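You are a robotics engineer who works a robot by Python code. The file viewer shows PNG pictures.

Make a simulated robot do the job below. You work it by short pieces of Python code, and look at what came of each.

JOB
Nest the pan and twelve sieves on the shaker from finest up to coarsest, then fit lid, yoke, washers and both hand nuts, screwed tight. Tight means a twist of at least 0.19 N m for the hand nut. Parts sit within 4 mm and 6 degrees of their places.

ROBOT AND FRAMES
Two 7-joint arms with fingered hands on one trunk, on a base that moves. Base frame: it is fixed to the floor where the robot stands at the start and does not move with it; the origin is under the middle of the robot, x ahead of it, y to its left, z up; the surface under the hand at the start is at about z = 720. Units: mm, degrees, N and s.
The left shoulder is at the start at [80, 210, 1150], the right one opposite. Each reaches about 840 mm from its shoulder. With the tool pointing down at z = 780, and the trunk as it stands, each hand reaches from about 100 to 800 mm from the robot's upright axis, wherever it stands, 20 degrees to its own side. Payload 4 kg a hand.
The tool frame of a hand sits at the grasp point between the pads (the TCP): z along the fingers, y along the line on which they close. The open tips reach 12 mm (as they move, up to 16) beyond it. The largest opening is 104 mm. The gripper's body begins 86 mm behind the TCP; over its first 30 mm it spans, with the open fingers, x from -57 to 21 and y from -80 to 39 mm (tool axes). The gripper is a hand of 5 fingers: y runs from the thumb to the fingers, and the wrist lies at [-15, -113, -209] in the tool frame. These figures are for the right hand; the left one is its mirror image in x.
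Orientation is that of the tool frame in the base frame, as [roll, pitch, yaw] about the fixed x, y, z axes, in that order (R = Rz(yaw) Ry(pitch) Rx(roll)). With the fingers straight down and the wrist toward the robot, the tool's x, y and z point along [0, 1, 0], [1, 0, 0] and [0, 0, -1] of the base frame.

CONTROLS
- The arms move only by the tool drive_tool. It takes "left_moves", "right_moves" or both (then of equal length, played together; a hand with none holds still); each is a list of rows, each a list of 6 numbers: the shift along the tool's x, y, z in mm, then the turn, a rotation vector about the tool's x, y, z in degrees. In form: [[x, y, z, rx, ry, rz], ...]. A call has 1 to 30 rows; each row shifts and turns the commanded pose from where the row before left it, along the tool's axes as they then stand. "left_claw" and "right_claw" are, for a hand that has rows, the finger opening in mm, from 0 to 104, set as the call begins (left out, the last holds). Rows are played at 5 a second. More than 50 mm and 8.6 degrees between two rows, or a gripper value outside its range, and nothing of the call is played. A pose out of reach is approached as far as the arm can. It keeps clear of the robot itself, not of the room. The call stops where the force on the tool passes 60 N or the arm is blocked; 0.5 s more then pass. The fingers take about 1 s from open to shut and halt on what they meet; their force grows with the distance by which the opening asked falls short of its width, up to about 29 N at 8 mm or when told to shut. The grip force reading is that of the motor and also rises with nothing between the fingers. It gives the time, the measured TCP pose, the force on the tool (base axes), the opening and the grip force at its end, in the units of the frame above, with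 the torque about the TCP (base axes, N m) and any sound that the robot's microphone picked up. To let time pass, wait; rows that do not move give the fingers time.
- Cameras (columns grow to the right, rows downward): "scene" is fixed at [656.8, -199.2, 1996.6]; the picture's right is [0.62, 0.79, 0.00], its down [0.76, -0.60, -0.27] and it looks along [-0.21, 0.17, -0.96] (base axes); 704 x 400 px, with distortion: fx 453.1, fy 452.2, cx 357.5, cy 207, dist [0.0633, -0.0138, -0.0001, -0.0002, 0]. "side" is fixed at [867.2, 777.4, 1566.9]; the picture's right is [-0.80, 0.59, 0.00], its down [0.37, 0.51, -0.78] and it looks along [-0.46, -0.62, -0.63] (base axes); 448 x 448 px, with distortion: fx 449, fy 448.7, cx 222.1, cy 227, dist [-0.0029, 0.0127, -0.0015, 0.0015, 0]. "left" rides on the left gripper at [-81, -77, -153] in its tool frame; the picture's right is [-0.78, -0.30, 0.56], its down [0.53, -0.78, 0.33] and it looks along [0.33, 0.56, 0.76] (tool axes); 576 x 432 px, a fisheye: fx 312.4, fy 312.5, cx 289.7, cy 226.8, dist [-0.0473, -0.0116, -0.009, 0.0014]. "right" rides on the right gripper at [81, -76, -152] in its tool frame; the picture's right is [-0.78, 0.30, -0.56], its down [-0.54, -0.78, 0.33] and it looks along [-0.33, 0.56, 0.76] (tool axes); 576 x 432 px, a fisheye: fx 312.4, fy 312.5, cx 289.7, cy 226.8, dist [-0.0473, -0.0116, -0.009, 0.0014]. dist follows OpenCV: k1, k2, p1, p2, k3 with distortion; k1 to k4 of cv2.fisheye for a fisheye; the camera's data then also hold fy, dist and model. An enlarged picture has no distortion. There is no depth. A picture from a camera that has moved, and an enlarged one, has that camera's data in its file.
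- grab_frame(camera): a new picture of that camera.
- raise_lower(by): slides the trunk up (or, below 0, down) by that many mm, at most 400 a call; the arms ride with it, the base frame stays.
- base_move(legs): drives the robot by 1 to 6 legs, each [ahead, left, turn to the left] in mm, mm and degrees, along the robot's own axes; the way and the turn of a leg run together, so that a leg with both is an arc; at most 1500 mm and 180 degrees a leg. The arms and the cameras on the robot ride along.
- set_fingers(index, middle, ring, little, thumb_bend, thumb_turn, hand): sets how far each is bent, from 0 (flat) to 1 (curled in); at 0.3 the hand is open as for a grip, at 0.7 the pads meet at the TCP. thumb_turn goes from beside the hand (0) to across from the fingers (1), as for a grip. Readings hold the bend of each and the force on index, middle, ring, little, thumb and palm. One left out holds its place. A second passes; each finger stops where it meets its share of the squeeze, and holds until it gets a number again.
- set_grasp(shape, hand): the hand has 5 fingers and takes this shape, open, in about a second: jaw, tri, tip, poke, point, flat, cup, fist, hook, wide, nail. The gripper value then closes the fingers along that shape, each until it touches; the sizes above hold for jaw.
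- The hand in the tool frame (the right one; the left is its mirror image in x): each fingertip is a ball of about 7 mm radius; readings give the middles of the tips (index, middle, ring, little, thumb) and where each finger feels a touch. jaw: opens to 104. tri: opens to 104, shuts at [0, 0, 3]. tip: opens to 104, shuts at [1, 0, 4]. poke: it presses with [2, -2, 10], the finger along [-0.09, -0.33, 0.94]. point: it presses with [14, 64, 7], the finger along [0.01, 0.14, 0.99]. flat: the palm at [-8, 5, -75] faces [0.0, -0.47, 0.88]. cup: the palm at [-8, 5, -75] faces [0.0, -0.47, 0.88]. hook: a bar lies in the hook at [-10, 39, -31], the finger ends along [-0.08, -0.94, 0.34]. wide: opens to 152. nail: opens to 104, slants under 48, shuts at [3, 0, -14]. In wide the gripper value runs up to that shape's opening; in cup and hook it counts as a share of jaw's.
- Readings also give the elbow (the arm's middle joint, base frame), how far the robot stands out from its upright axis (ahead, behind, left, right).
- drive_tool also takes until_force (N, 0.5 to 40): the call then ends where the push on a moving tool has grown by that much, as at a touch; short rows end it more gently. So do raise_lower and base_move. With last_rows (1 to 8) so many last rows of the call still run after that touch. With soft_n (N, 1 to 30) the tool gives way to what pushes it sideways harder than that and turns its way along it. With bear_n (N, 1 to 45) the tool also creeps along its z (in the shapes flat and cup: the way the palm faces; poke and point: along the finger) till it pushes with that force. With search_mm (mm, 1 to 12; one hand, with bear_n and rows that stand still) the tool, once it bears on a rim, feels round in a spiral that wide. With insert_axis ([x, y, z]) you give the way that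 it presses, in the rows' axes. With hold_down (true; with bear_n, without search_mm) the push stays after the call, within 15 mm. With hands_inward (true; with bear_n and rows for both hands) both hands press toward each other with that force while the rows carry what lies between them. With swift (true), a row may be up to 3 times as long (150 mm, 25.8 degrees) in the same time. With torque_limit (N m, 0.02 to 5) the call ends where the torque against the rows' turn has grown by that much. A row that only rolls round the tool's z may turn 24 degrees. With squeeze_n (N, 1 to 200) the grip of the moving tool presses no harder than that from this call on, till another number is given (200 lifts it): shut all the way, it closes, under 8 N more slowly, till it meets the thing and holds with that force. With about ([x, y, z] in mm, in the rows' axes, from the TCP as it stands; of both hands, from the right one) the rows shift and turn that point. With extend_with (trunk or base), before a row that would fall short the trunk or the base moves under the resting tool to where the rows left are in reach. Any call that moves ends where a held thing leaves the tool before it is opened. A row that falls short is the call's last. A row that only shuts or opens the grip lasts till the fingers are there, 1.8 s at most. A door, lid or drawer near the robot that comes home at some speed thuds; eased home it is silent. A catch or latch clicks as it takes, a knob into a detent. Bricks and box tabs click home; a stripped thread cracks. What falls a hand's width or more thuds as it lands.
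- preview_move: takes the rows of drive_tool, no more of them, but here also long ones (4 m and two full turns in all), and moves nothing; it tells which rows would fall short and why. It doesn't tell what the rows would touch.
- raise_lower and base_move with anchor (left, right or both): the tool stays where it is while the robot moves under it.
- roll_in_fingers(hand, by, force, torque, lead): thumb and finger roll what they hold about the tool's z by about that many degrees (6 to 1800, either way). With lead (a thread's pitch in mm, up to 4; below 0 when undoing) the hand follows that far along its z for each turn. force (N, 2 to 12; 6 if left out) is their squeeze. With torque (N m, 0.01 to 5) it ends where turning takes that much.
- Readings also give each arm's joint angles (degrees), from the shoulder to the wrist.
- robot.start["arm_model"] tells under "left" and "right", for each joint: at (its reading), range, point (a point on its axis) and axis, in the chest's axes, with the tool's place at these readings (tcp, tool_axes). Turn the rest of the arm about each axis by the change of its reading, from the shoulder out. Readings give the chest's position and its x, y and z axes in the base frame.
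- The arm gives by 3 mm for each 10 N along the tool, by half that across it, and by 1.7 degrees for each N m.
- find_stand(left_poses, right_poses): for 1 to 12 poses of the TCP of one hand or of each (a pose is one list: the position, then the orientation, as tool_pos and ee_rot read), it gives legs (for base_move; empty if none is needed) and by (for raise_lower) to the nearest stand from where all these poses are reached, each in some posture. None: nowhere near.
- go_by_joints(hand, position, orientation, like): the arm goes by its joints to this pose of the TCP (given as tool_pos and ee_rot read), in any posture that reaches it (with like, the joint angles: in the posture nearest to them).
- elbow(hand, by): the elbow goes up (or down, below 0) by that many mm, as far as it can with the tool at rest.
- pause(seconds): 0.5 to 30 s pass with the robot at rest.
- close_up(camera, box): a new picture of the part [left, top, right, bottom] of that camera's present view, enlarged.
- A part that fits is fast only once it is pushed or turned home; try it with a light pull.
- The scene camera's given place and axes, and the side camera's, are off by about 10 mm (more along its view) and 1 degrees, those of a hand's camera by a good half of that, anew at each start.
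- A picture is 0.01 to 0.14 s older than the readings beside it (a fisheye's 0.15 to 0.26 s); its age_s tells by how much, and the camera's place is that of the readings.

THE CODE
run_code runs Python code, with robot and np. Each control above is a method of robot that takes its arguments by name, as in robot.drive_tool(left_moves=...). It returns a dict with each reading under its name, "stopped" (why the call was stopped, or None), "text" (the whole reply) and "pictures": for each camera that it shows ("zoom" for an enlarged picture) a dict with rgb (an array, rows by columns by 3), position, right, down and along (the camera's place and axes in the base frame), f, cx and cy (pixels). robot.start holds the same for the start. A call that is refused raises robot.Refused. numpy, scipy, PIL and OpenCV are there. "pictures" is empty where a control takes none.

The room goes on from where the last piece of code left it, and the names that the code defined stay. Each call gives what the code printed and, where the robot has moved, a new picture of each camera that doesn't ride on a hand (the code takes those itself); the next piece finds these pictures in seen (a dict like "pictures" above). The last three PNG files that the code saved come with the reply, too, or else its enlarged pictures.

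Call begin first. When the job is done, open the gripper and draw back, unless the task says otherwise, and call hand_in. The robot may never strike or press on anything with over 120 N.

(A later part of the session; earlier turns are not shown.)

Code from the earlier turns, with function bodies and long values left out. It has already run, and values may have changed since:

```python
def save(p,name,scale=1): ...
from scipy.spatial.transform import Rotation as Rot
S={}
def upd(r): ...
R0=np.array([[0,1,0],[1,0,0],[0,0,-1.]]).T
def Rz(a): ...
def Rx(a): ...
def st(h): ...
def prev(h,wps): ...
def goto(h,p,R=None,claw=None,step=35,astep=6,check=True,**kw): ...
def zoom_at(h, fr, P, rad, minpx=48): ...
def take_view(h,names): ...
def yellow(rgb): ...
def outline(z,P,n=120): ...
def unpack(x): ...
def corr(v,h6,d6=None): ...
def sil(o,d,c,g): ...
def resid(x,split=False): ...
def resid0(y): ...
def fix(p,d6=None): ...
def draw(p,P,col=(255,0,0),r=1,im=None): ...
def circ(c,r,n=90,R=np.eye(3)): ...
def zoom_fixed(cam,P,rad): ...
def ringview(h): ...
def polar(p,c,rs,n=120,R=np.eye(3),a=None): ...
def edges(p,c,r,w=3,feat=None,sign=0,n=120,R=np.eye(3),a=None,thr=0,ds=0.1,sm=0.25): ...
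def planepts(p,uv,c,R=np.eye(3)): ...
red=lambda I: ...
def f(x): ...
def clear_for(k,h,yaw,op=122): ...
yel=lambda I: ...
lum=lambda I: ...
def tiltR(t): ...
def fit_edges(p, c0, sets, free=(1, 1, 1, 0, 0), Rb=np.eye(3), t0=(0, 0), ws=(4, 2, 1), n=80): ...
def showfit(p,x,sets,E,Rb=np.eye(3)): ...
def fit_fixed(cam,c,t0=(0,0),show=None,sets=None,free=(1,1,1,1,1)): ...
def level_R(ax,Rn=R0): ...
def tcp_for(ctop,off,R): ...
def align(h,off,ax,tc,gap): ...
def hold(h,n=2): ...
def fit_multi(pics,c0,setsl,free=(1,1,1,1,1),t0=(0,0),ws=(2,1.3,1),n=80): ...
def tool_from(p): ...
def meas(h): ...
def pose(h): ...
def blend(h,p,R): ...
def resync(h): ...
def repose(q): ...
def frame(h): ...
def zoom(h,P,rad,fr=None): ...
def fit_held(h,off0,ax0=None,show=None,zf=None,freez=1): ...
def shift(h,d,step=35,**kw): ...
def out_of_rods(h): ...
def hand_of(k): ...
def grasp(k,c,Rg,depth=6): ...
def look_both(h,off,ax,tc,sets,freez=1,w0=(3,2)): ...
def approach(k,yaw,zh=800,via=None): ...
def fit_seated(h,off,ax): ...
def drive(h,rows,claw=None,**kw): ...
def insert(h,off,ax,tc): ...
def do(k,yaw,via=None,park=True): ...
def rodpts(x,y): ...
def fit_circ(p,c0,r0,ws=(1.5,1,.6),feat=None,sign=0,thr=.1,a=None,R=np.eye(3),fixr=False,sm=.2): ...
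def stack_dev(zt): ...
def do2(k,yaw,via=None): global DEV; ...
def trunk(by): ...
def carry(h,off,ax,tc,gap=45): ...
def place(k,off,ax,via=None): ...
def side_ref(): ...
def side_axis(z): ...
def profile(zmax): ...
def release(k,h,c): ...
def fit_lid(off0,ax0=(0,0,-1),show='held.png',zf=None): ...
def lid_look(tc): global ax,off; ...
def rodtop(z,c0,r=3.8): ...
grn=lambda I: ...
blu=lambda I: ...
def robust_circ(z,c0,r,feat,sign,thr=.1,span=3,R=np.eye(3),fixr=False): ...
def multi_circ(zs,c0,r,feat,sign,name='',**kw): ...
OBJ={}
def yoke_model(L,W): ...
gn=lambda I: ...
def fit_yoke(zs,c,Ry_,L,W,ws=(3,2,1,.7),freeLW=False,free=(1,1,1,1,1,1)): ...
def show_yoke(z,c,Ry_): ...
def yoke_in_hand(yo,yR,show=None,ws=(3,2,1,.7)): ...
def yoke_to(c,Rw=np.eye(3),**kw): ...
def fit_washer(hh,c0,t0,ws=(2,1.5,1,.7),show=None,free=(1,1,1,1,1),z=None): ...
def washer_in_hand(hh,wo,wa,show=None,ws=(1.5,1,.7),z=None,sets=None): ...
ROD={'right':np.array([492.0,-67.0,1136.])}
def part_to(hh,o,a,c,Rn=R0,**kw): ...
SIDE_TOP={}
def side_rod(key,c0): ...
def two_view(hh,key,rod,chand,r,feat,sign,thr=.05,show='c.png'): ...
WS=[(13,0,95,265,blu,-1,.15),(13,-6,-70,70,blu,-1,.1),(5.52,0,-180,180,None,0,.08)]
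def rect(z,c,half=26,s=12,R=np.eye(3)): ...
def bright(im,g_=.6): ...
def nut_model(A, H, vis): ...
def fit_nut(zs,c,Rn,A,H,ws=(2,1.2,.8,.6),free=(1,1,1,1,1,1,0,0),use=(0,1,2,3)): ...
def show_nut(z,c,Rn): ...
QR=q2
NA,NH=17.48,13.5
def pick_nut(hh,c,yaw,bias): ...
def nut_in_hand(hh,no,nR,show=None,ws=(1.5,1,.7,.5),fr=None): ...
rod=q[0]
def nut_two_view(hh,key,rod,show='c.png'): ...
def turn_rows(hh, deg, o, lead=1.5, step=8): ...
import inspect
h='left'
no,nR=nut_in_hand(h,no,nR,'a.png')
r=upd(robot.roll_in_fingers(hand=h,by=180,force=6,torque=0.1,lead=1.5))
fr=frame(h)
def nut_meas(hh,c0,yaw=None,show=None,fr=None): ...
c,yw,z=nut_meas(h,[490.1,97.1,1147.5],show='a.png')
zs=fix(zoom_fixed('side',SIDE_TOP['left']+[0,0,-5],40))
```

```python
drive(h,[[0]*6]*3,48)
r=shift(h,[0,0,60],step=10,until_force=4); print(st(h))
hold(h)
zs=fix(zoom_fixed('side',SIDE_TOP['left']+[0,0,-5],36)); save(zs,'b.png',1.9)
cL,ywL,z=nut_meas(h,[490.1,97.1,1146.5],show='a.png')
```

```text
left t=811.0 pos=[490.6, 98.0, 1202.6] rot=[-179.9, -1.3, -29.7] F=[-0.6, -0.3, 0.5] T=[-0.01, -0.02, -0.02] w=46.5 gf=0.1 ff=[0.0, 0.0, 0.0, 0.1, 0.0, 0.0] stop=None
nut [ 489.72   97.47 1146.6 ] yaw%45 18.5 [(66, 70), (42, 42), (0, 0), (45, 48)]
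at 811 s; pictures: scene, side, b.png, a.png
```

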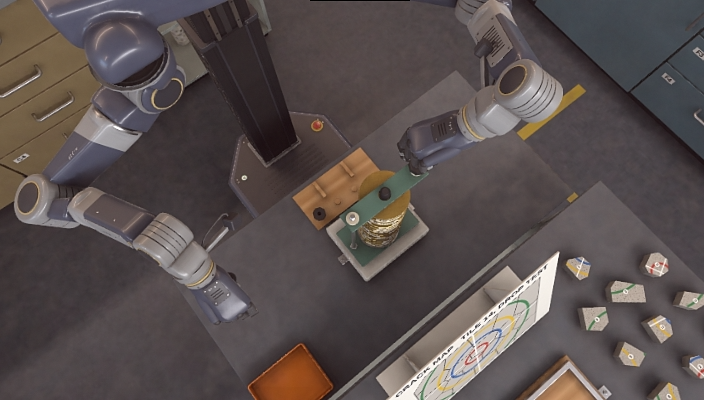

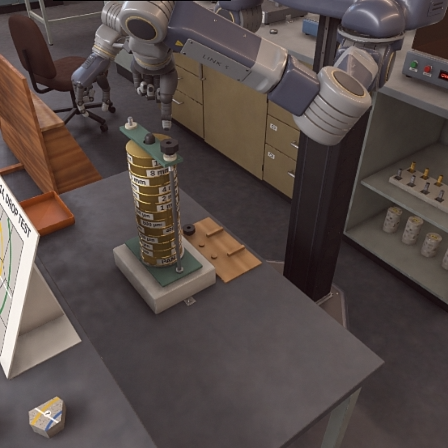

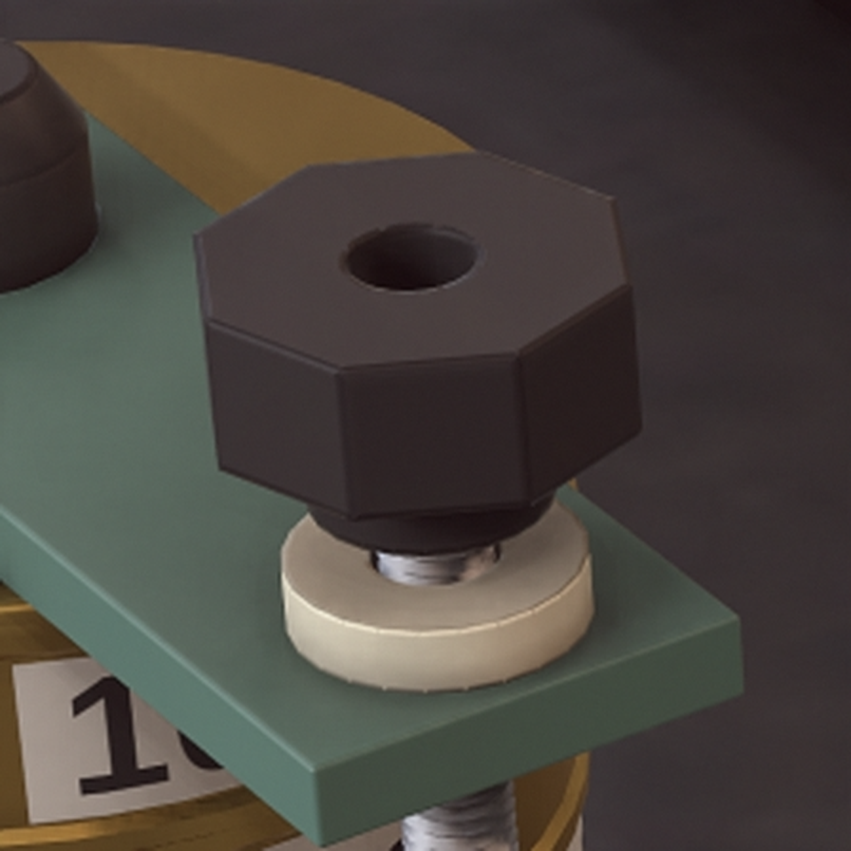

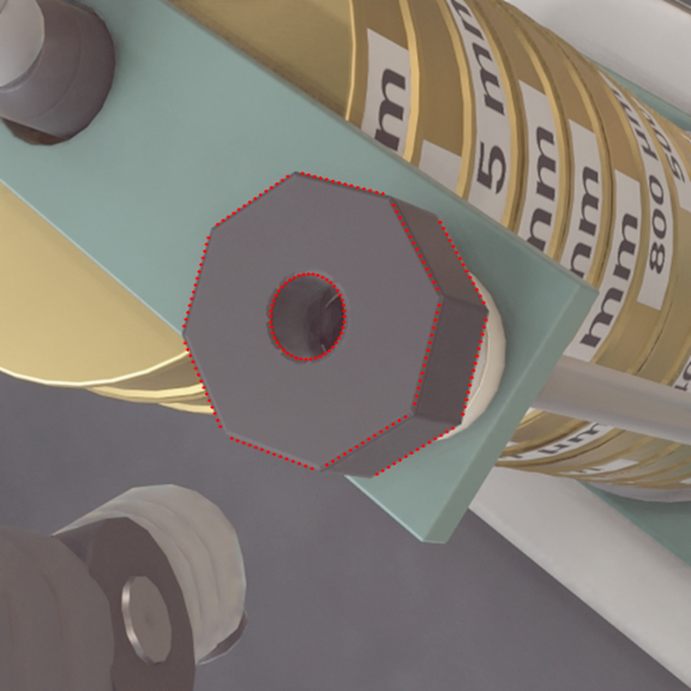

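```python
def side_nut(key,z0,show='b.png',yaw=None):
    T=SIDE_TOP[key]; zs=fix(zoom_fixed('side',T+[0,0,-5],36)); best=None
    for yw in (np.arange(0,45,5.) if yaw is None else [yaw]):
        for dz in(-2,0,2):
            try: q=fit_nut([zs],np.r_[T[:2],z0+dz],Rz(yw),NA,NH,ws=(2,1.2,.8,.5),free=(0,0,1,0,0,1,0,0),use=(0,1,3))
            except Exception: continue
            s=sum(i[0] for i in q[4])
            if best is None or s>best[0]: best=(s,q)
    q=best[1]; yw=float(np.degrees(np.arctan2(q[1][1,0],q[1][0,0])))
    print(key,'side: nut top',q[0],'yaw%45',round(yw%45,1),q[4])
    return zs,q
zs,q=side_nut('left',1146.5)
T=SIDE_TOP['left']
im=show_nut(zs,q[0],q[1])
im=draw(zs,np.vstack([circ(np.r_[T[:2],1119.5],12.5,60)]),r=.7,im=im)
im=draw(zs,np.vstack([circ(q[0]-[0,0,23],10,60)]),r=.7,im=im)
save(im,'b.png',2.2)
print(WS)
```

```text
left side: nut top [ 492.57   95.43 1146.83] yaw%45 23.0 [(37, 54), (31, 50), (0, 0), (35, 48)]
[(13, 0, 95, 265, <function <lambda> at 0x7f3cce77d8a0>, -1, 0.15), (13, -6, -70, 70, <function <lambda> at 0x7f3cce77d8a0>, -1, 0.1), (5.52, 0, -180, 180, None, 0, 0.08)]
at 811 s; pictures: b.png
```

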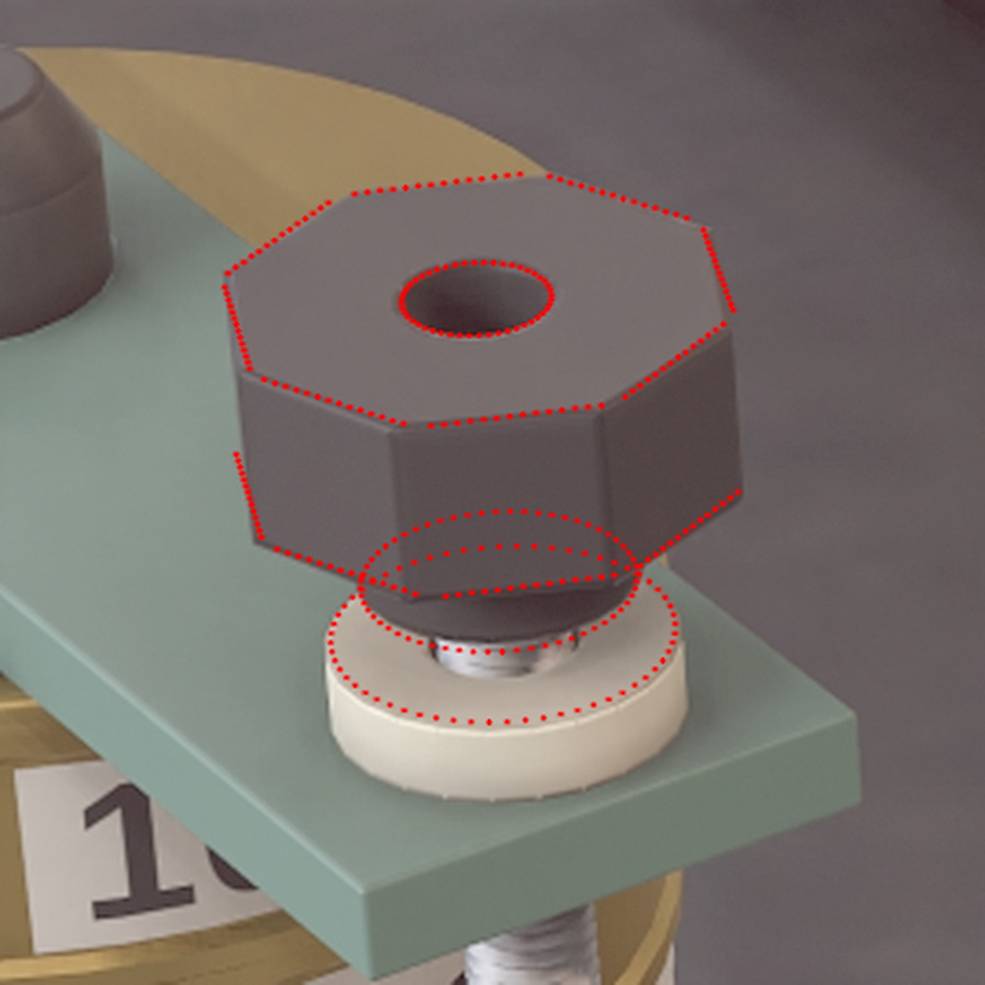

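```python
h='left'
goto(h,np.array([480,180,1215.]),Rz(-100)@R0)
goto(h,np.array([470,300,1200.]),R0)
print(st(h))
print(OBJ['nR'],QR)
c=np.array([351.2,-79.6,748.6])
for yw in(-22.5,-67.5):
    print(yw,prev('right',[(np.array([380,-250,900.]),R0),(c+[0,-20,110],Rz(yw)@R0),(c+[0,0,32],Rz(yw)@R0),(c+[0,0,-3],Rz(yw)@R0)]))
```

```text
left t=816.8 pos=[470.2, 299.8, 1197.7] rot=[-179.8, 0.4, 89.8] F=[-0.5, -0.5, -1.4] T=[0.04, 0.0, -0.02] w=46.5 gf=0.0 ff=[0.0, 0.0, 0.0, 0.0, 0.0, 0.0] stop=None
[351.26 -79.65 748.56] (array([351.01, -79.62, 748.56]), array([[ 0.92, -0.38,  0.  ],
       [ 0.38,  0.92,  0.  ],
       [ 0.  ,  0.  ,  1.  ]]), np.float64(17.486100295871747), np.float64(13.612123749583821), [(56, 56), (53, 56), (29, 50), (47, 48)])
-22.5 every row is in reach
right fingertips at the last pose, as now bent (base frame): [[377.0, -90.0, 741.0], [345.0, -85.0, 792.0], [336.0, -100.0, 799.0], [330.0, -109.0, 806.0], [327.0, -69.0, 741.0]]
-67.5 every row is in reach
right fingertips at the last pose, as now bent (base frame): [[362.0, -104.0, 741.0], [343.0, -79.0, 792.0], [326.0, -82.0, 799.0], [315.0, -86.0, 806.0], [341.0, -54.0, 741.0]]
at 817 s; pictures: scene, side
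```

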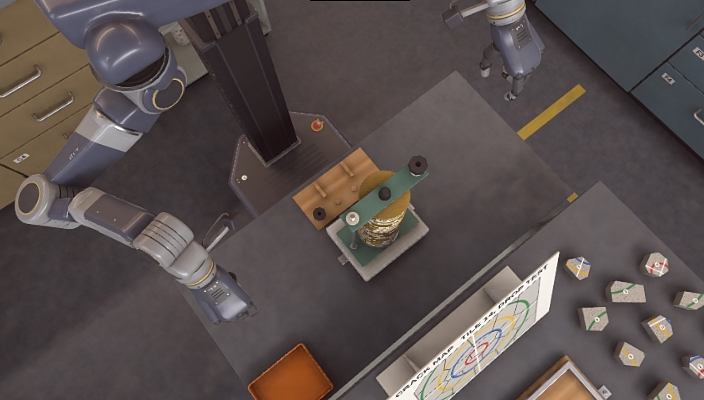

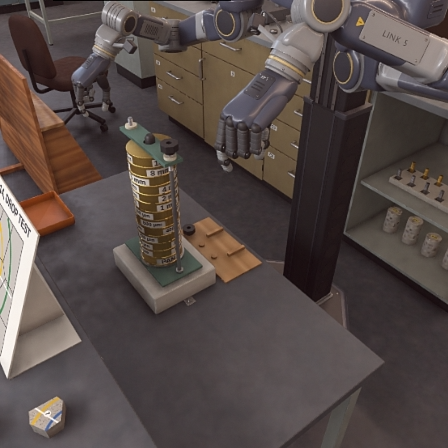

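```python
h='right'
c=np.array([351.2,-79.6,748.6]); Rw=Rz(67.5)@R0
t=prev(h,[(np.array([380,-250,900.]),R0),(c+[-10,-30,110],Rw),(c+[0,0,32],Rw),(c+[0,0,-3],Rw)]); print(t)
if t.startswith('every row'):
    goto(h,np.array([380,-250,900.]),R0)
    goto(h,c+[-10,-30,110],Rw,claw=48)
    goto(h,c+[0,0,60],Rw,step=15); hold(h); print(st(h),S['right_joint angles'],S["right joints allow a turn about the tool's z of"])
    fr=frame(h); save(fr,'a.png',1.4)
    save(fix(zoom_fixed('scene',c+[20,0,40],130)),'b.png',1.3)
```

```text
every row is in reach
right fingertips at the last pose, as now bent (base frame): [[362.0, -54.0, 741.0], [358.0, -86.0, 793.0], [372.0, -95.0, 800.0], [382.0, -101.0, 807.0], [341.0, -104.0, 741.0]]
right t=823.0 pos=[351.7, -79.4, 809.1] rot=[-179.9, 0.1, 157.7] F=[0.1, 0.5, -1.1] T=[0.01, 0.03, -0.04] w=46.1 gf=0.1 ff=[0.0, 0.0, 0.1, 0.0, 0.1, 0.0] stop=None [59.4, 62.1, -124.7, 105.9, 56.0, -32.4, -8.3] [200.0, -190.0]
at 823 s; pictures: scene, side, a.png, b.png
```

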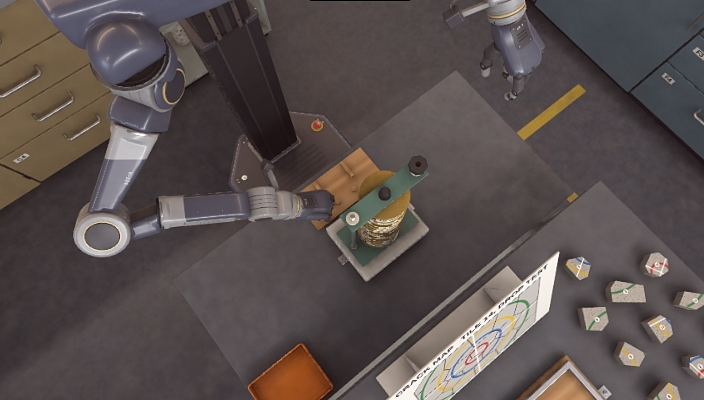

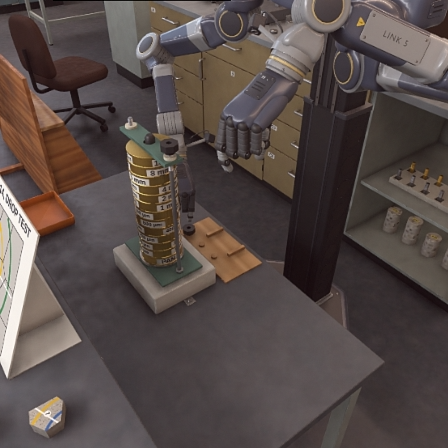

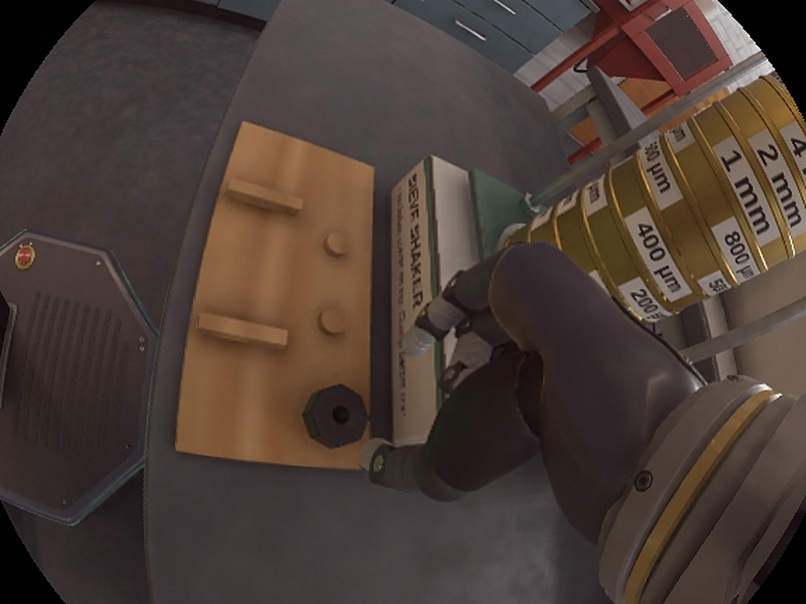

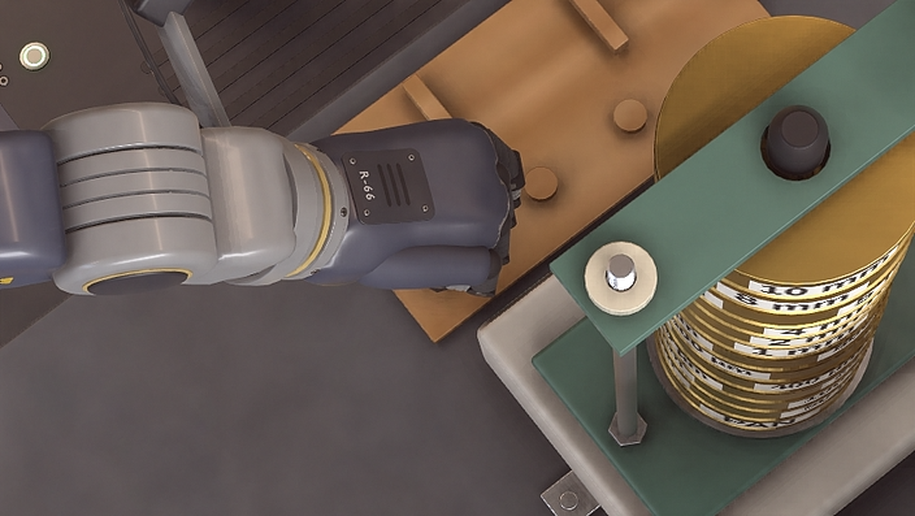

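```python
pick_nut(h,c,67.5,np.array([0,1.5,0]))
print(st(h))
no,nR=nut_in_hand(h,np.array([0,1.5,-2.6]),R0.T,'a.png')
no,nR=nut_in_hand(h,no,nR,'a.png')
```

```text
nut [350.43 -78.6  748.49] [ 0.    0.   67.55] [(58, 69), (42, 42), (40, 42), (47, 48)]
right t=827.5 pos=[349.9, -79.0, 746.9] rot=[179.8, -0.4, 157.7] F=[-0.3, 0.6, -0.2] T=[0.02, 0.0, 0.0] w=46.1 gf=0.0 ff=[0.0, 0.1, 0.1, 0.0, 0.1, 0.0] stop=None [349.86 -79.99 745.89]
right t=829.4 pos=[350.0, -79.1, 746.9] rot=[179.8, -0.4, 157.7] F=[-0.7, -0.6, -0.1] T=[0.01, 0.0, -0.01] w=29.6 gf=10.0 ff=[9.7, 0.1, 0.1, 0.0, 9.7, 0.0] stop=None [[0.2, 16.9, 4.7], None, None, None, [0.2, -18.8, 3.1]]
right t=831.8 pos=[338.4, -78.3, 797.3] rot=[179.8, -0.4, 157.7] F=[0.4, -0.6, 0.1] T=[0.02, 0.01, 0.02] w=29.6 gf=9.9 ff=[9.6, 0.0, 0.0, 0.0, 9.6, 0.0] stop=None
nut in hand [ 0.15  0.46 -2.8 ] world [338.17 -78.04 800.8 ] tilt [ 0.28 -0.93] yaw 67.6 [(59, 67), (31, 34), (0, 0), (44, 48)]
nut in hand [ 0.17  0.51 -2.7 ] world [338.18 -77.99 800.7 ] tilt [ 0.28 -0.88] yaw 67.6 [(60, 69), (32, 34), (0, 0), (45, 48)]
at 832 s; pictures: scene, side, a.png
```

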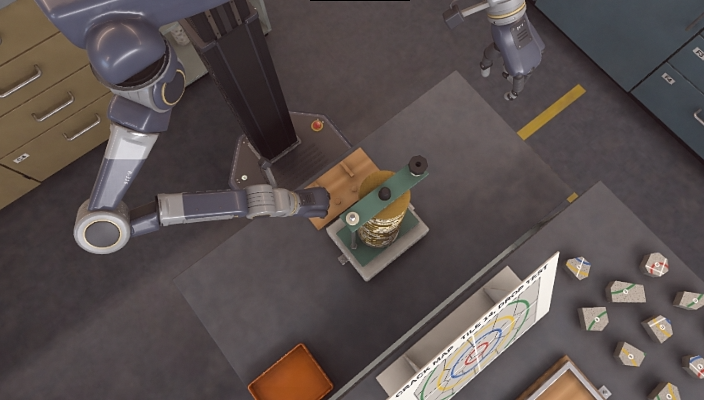

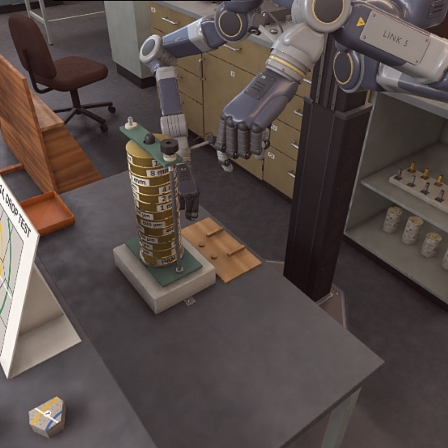

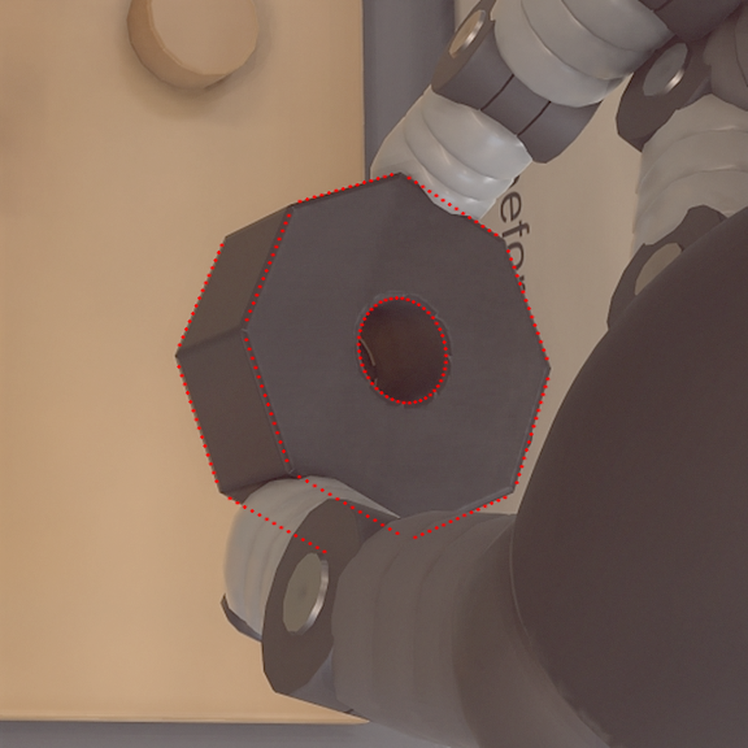

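```python
rod=np.array(ROD['right'],float); print(rod)
print(prev(h,[(np.array([340,-130,880.]),Rw),(np.array([380,-250,950.]),Rz(40)@R0),(np.array([470,-280,1220.]),R0),(rod+[0,0,80],R0)]))
goto(h,np.array([340,-130,880.]),Rw,step=25)
goto(h,np.array([380,-250,950.]),Rz(40)@R0,step=30)
goto(h,np.array([470,-280,1220.]),R0,step=30)
part_to(h,no,nR[:,2],rod+[0,0,80],step=25); hold(h,3); print(st(h),S["right joints allow a turn about the tool's z of"])
fr=frame(h); no,nR=nut_in_hand(h,no,nR,None,fr=fr)
z=zoom(h,rod,22,fr); q=rodtop(z,rod,4); print(q)
save(draw(z,circ(q[0],q[1],30),r=.7),'a.png',1.3)
```

```text
[ 492.  -67. 1136.]
every row is in reach
right fingertips at the last pose, as now bent (base frame): [[512.0, -66.0, 1213.0], [488.0, -74.0, 1274.0], [485.0, -90.0, 1283.0], [484.0, -102.0, 1288.0], [467.0, -66.0, 1213.0]]
right t=841.0 pos=[490.7, -63.8, 1211.4] rot=[-179.7, 0.2, 90.0] F=[0.4, -0.6, -1.2] T=[0.0, 0.01, -0.03] w=29.7 gf=10.1 ff=[9.2, 0.0, 0.0, 0.0, 9.2, 0.1] stop=None [30.0, -140.0]
nut in hand [-0.3   2.07 -1.62] world [ 493.12  -65.31 1213.99] tilt [ 2.94 -0.15] yaw -0.7 [(48, 70), (31, 34), (0, 0), (46, 48)]
(array([ 492.24,  -67.49, 1136.  ]), np.float64(4.104602496976756), (39, 45))
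at 841 s; pictures: scene, side, a.png
```

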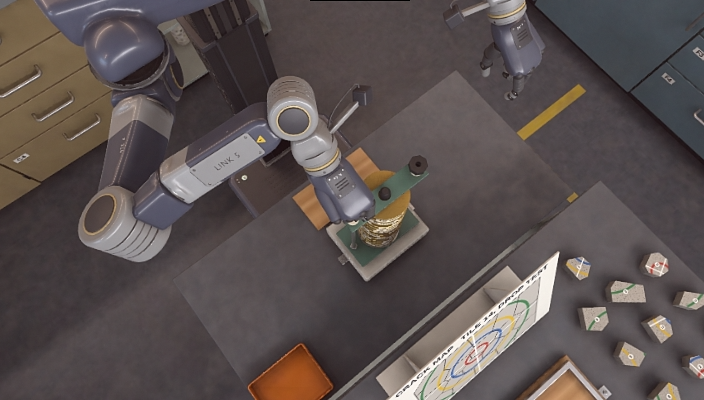

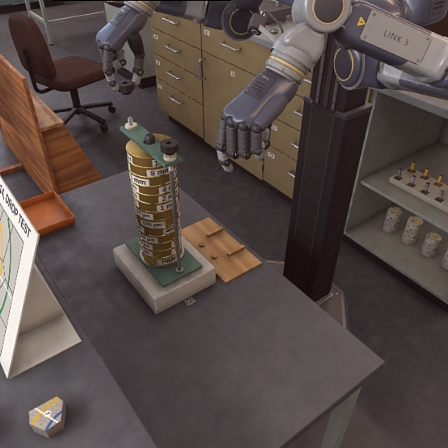

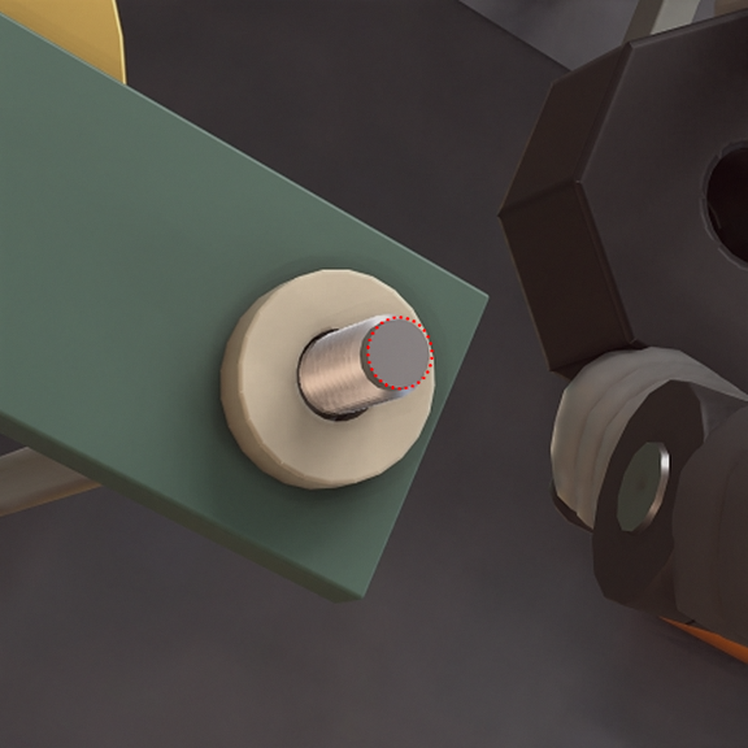

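```python
no,nR=np.array([0.17,0.51,-2.7]),None
Rn90=Rz(90)@R0
nR=Rw.T@Rot.from_euler('xyz',[0.88,0.28,67.6],degrees=True).as_matrix()
# nut axis as read at the pick
nR=R0.T.copy()
part_to(h,no,nR[:,2],rod+[0,0,70],Rn90,step=25); hold(h,3); print(st(h),S["right joints allow a turn about the tool's z of"])
fr=frame(h); no1,nR1=nut_in_hand(h,no,nR,'b.png',fr=fr)
z=zoom(h,rod,22,fr); q=rodtop(z,rod,4); print(q)
save(draw(z,circ(q[0],q[1],30),r=.7),'a.png',1.3)
```

```text
right t=845.1 pos=[491.7, -67.6, 1205.5] rot=[180.0, -0.4, 179.9] F=[-0.7, 0.2, -1.1] T=[0.0, -0.04, 0.0] w=29.4 gf=10.2 ff=[9.2, 0.0, 0.1, 0.1, 9.2, 0.1] stop=None [130.0, -50.0]
nut in hand [ 0.12  1.31 -2.46] world [ 491.93  -66.79 1206.88] tilt [0.96 1.23] yaw 86.4 [(53, 70), (30, 33), (0, 0), (46, 48)]
(array([ 488.96,  -65.39, 1136.  ]), np.float64(4.049284368274726), (48, 54))
at 845 s; pictures: scene, side, b.png, a.png
```

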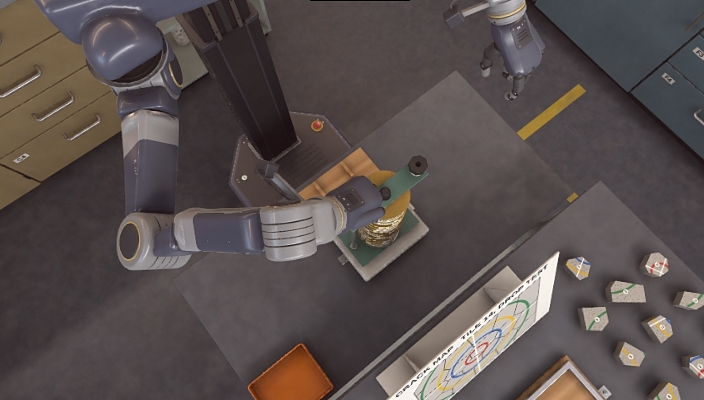

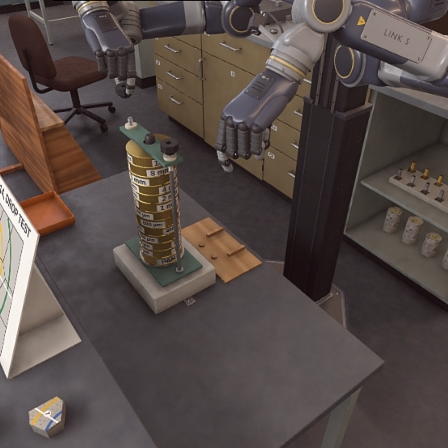

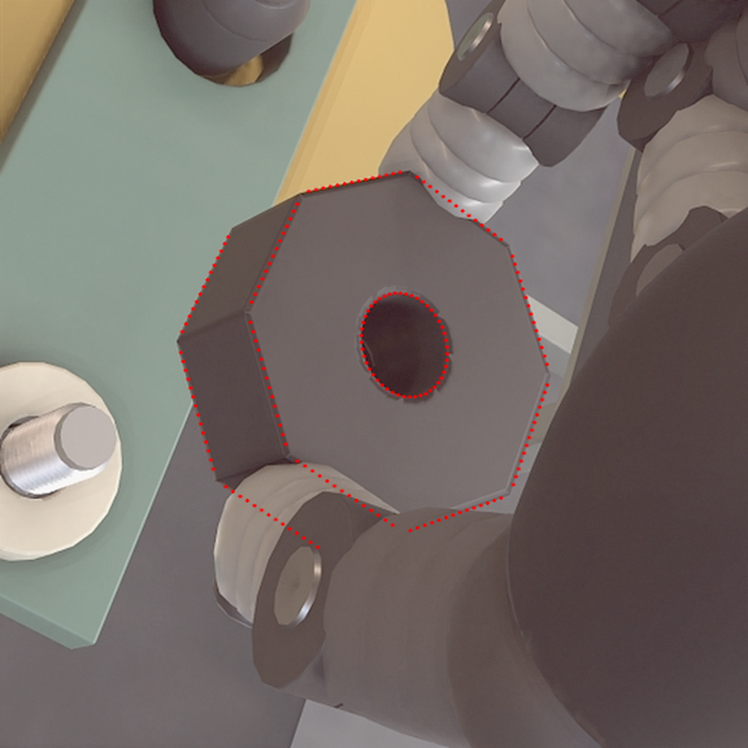

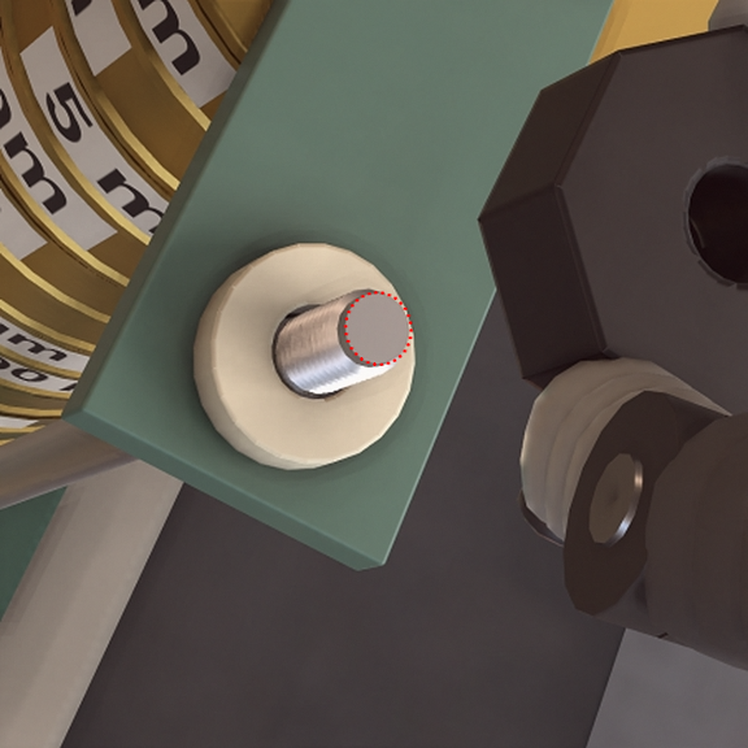

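```python
no,nR=no1,nR1
rod=q[0].copy()
part_to(h,no,nR[:,2],rod+[0,0,55],Rn90,step=10); hold(h,3)
fr=frame(h); no,nR=nut_in_hand(h,no,nR,None,fr=fr)
z=zoom(h,rod,22,fr); q=rodtop(z,rod,4); print(q)
save(draw(z,circ(q[0],q[1],30),r=.7),'a.png',1.0)
if q[2][0]>25 and np.linalg.norm(q[0]-rod)<3: rod=q[0].copy()
part_to(h,no,nR[:,2],rod+[0,0,29],Rn90,step=6,until_force=3); hold(h,3); print(st(h))
no,nR=nut_in_hand(h,no,nR,'b.png')
X=nut_two_view(h,'right',rod,'c.png')
```

```text
nut in hand [-0.8   1.14 -2.97] world [ 490.1   -65.9  1191.84] tilt [-0.72  0.64] yaw 89.6 [(56, 65), (32, 34), (0, 0), (47, 48)]
(array([ 489.26,  -65.31, 1136.  ]), np.float64(3.961723696105447), (59, 63))
right t=848.8 pos=[488.6, -66.5, 1161.6] rot=[178.4, 0.1, -179.6] F=[0.2, -0.2, -0.9] T=[0.01, 0.0, 0.02] w=29.6 gf=9.8 ff=[9.3, 0.0, 0.1, 0.1, 9.2, 0.1] stop=None
nut in hand [-0.77  1.11 -3.01] world [ 489.43  -65.22 1164.89] tilt [0.03 0.17] yaw 90.1 [(60, 70), (30, 32), (0, 0), (45, 48)]
side fit [ 489.66  -64.71 1163.39] [(15, 44), (10, 49), (37, 50), (35, 48)] two views [ 489.96  -64.44 1163.59] [0.16 0.16] offset from rod [ 0.7   0.87 27.59] hand only [ 0.17  0.09 28.89]
at 849 s; pictures: scene, side, a.png, b.png, c.png
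```

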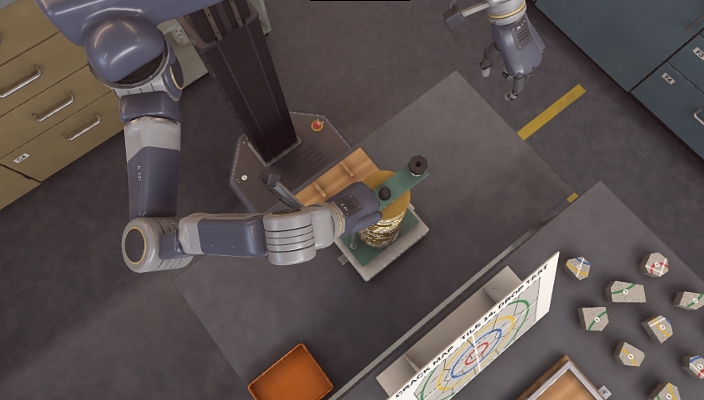

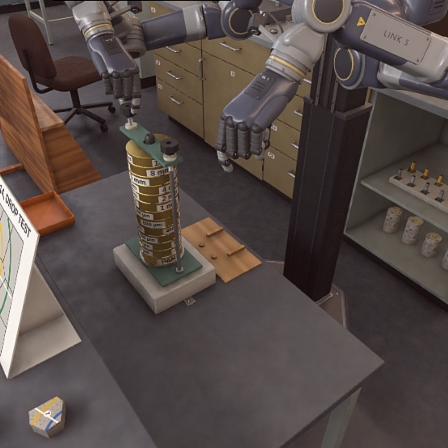

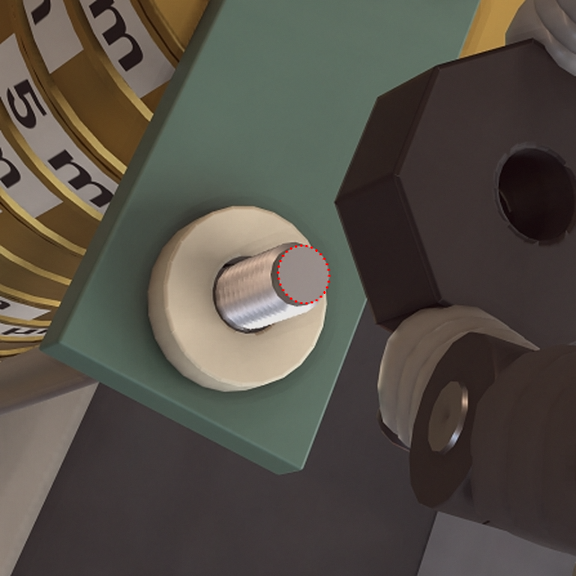

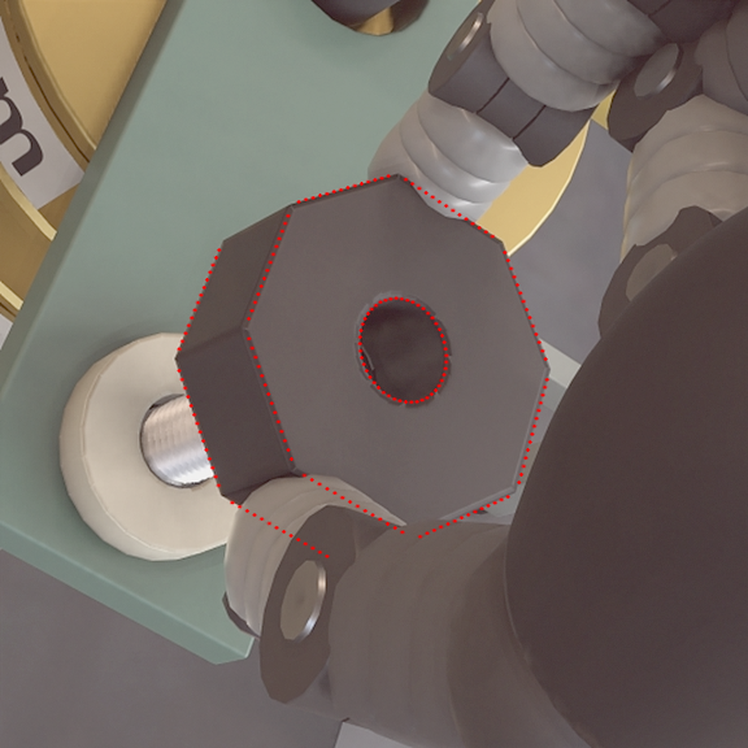

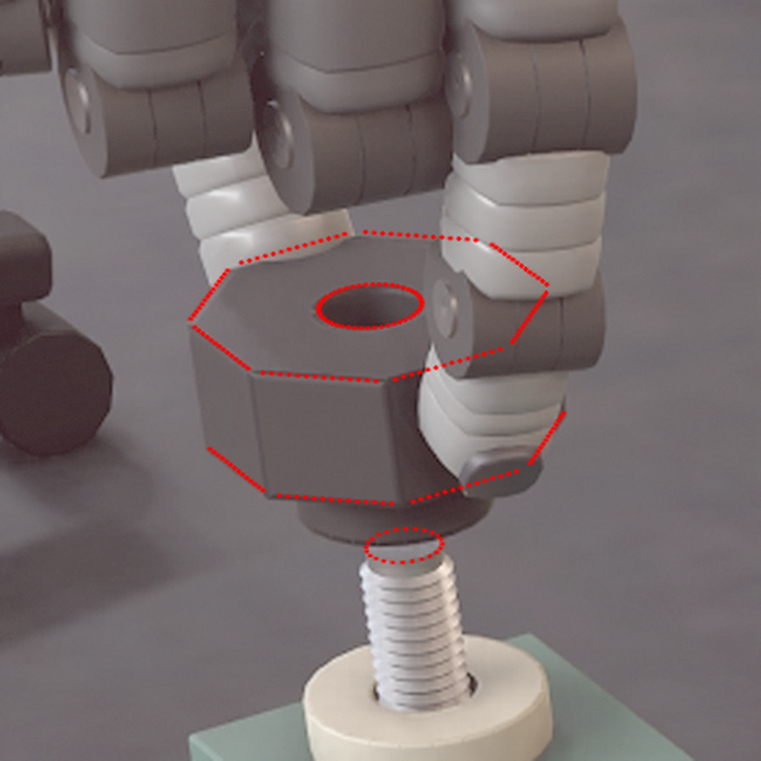

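```python
shift(h,[-0.4,-0.45,0]); hold(h)
r=shift(h,[0,0,-19],step=1.0,until_force=3); hold(h,3); print(r['stopped']); print(st(h))
no,nR=nut_in_hand(h,no,nR,'b.png')
X=nut_two_view(h,'right',rod,'c.png')
```

```text
STOPPED stopped in row 18 (right hand): the force on the tool changed by as much as was asked; the commanded pose now lies on the row's line, as far along as the tool got
stopped in row 18 (right hand): the force on the tool changed by as much as was asked; the commanded pose now lies on the row's line, as far along as the tool got
right t=854.8 pos=[487.3, -66.7, 1146.4] rot=[178.0, 0.0, -179.8] F=[0.5, -1.7, -0.3] T=[-0.1, 0.02, 0.02] w=29.6 gf=10.2 ff=[8.5, 0.0, 0.1, 0.1, 10.1, 0.0] stop=None
nut in hand [-1.    0.67 -2.51] world [ 488.77  -65.95 1148.82] tilt [0.28 0.73] yaw 90.0 [(58, 69), (29, 32), (0, 0), (45, 47)]
side fit [ 488.49  -67.27 1147.32] [(12, 45), (14, 50), (32, 50), (32, 48)] two views [ 489.18  -65.6  1148.14] [0.06 0.06] offset from rod [-0.09 -0.29 12.14] hand only [-0.5  -0.65 12.82]
at 855 s; pictures: scene, side, b.png, c.png
```

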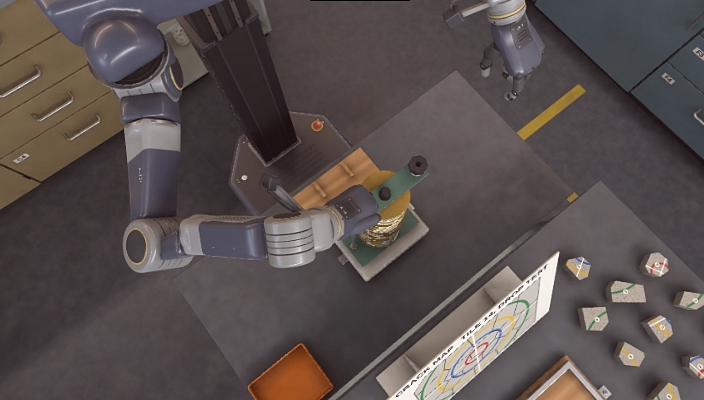

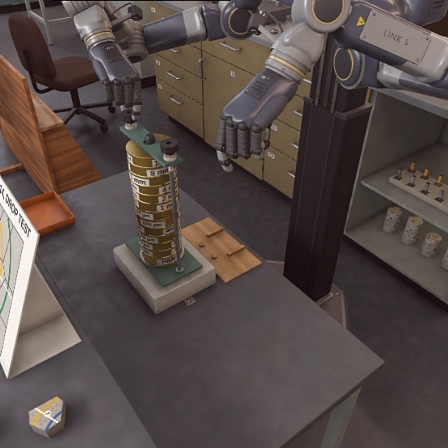

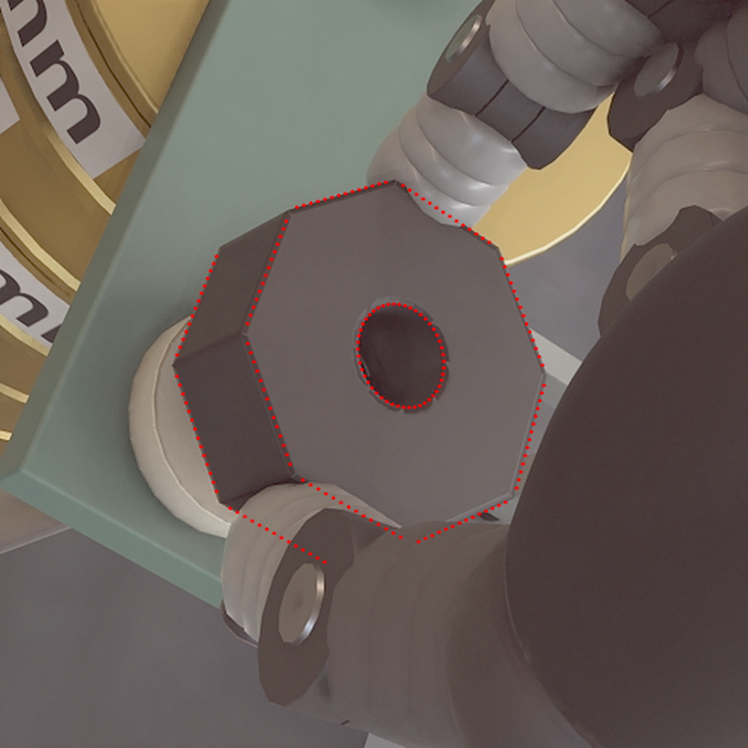

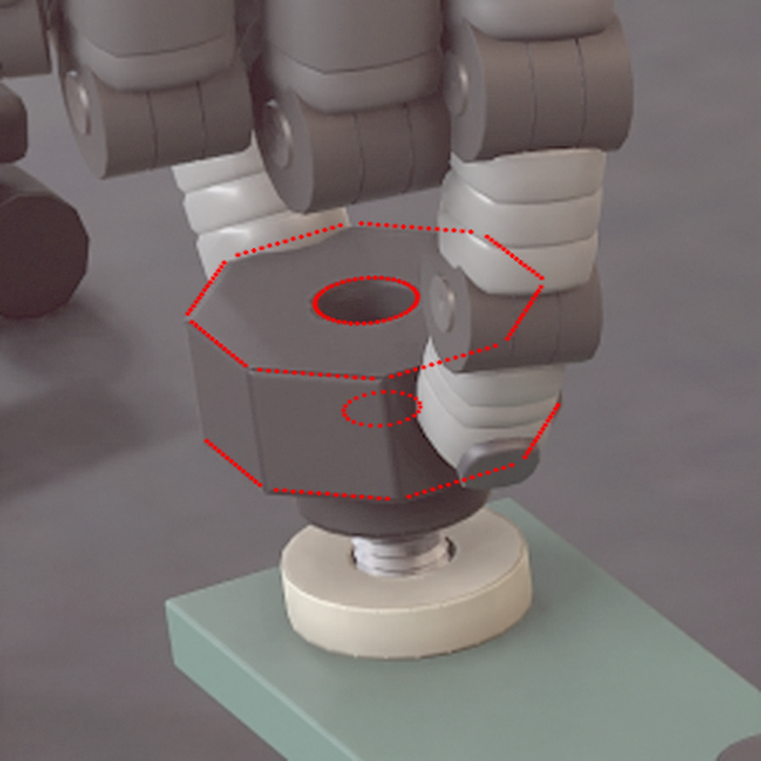

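```python
o=np.array([no[0],no[1],3.0]); o=np.array([-0.3,-0.3,3.])
for k in range(3):
    r=drive(h,turn_rows(h,40,o,lead=0,step=5),bear_n=3,torque_limit=.1); print(st(h))
    if r['stopped']: break
hold(h,2); print(st(h),S["right joints allow a turn about the tool's z of"])
no,nR=nut_in_hand(h,no,nR,'b.png')
zs,q=side_nut('right',1147.8); save(show_nut(zs,q[0],q[1]),'c.png',1.7)
```

```text
right t=856.9 pos=[488.3, -66.2, 1146.6] rot=[178.1, 0.0, 140.1] F=[1.8, -0.3, 2.7] T=[-0.02, 0.02, 0.01] w=28.8 gf=9.6 ff=[9.5, 0.0, 0.0, 0.0, 9.8, 0.1] stop=None
right t=858.9 pos=[488.8, -65.7, 1145.7] rot=[177.7, 0.1, 99.9] F=[1.1, -1.5, 2.1] T=[-0.04, 0.04, 0.04] w=28.7 gf=10.1 ff=[10.2, 0.0, 0.1, 0.0, 9.0, 0.0] stop=None
right t=860.9 pos=[489.0, -65.8, 1145.5] rot=[177.8, 0.2, 60.0] F=[3.2, -0.2, 1.8] T=[-0.02, 0.01, 0.03] w=28.7 gf=10.1 ff=[11.1, 0.0, 0.0, 0.1, 8.1, 0.0] stop=None
right t=861.5 pos=[488.9, -66.1, 1145.5] rot=[177.8, 0.3, 60.0] F=[3.7, -0.3, 2.2] T=[0.03, 0.02, 0.04] w=28.8 gf=10.2 ff=[10.9, 0.0, 0.0, 0.0, 8.2, 0.1] stop=None [40.0, -200.0]
nut in hand [ 1.65  1.2  -5.8 ] world [ 490.42  -65.11 1151.37] tilt [ 3.94 -0.63] yaw -31.5 [(36, 51), (26, 34), (0, 0), (32, 48)]
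right side: nut top [ 493.39  -67.51 1147.65] yaw%45 14.0 [(25, 49), (44, 56), (0, 0), (34, 48)]
at 862 s; pictures: scene, side, b.png, c.png
```

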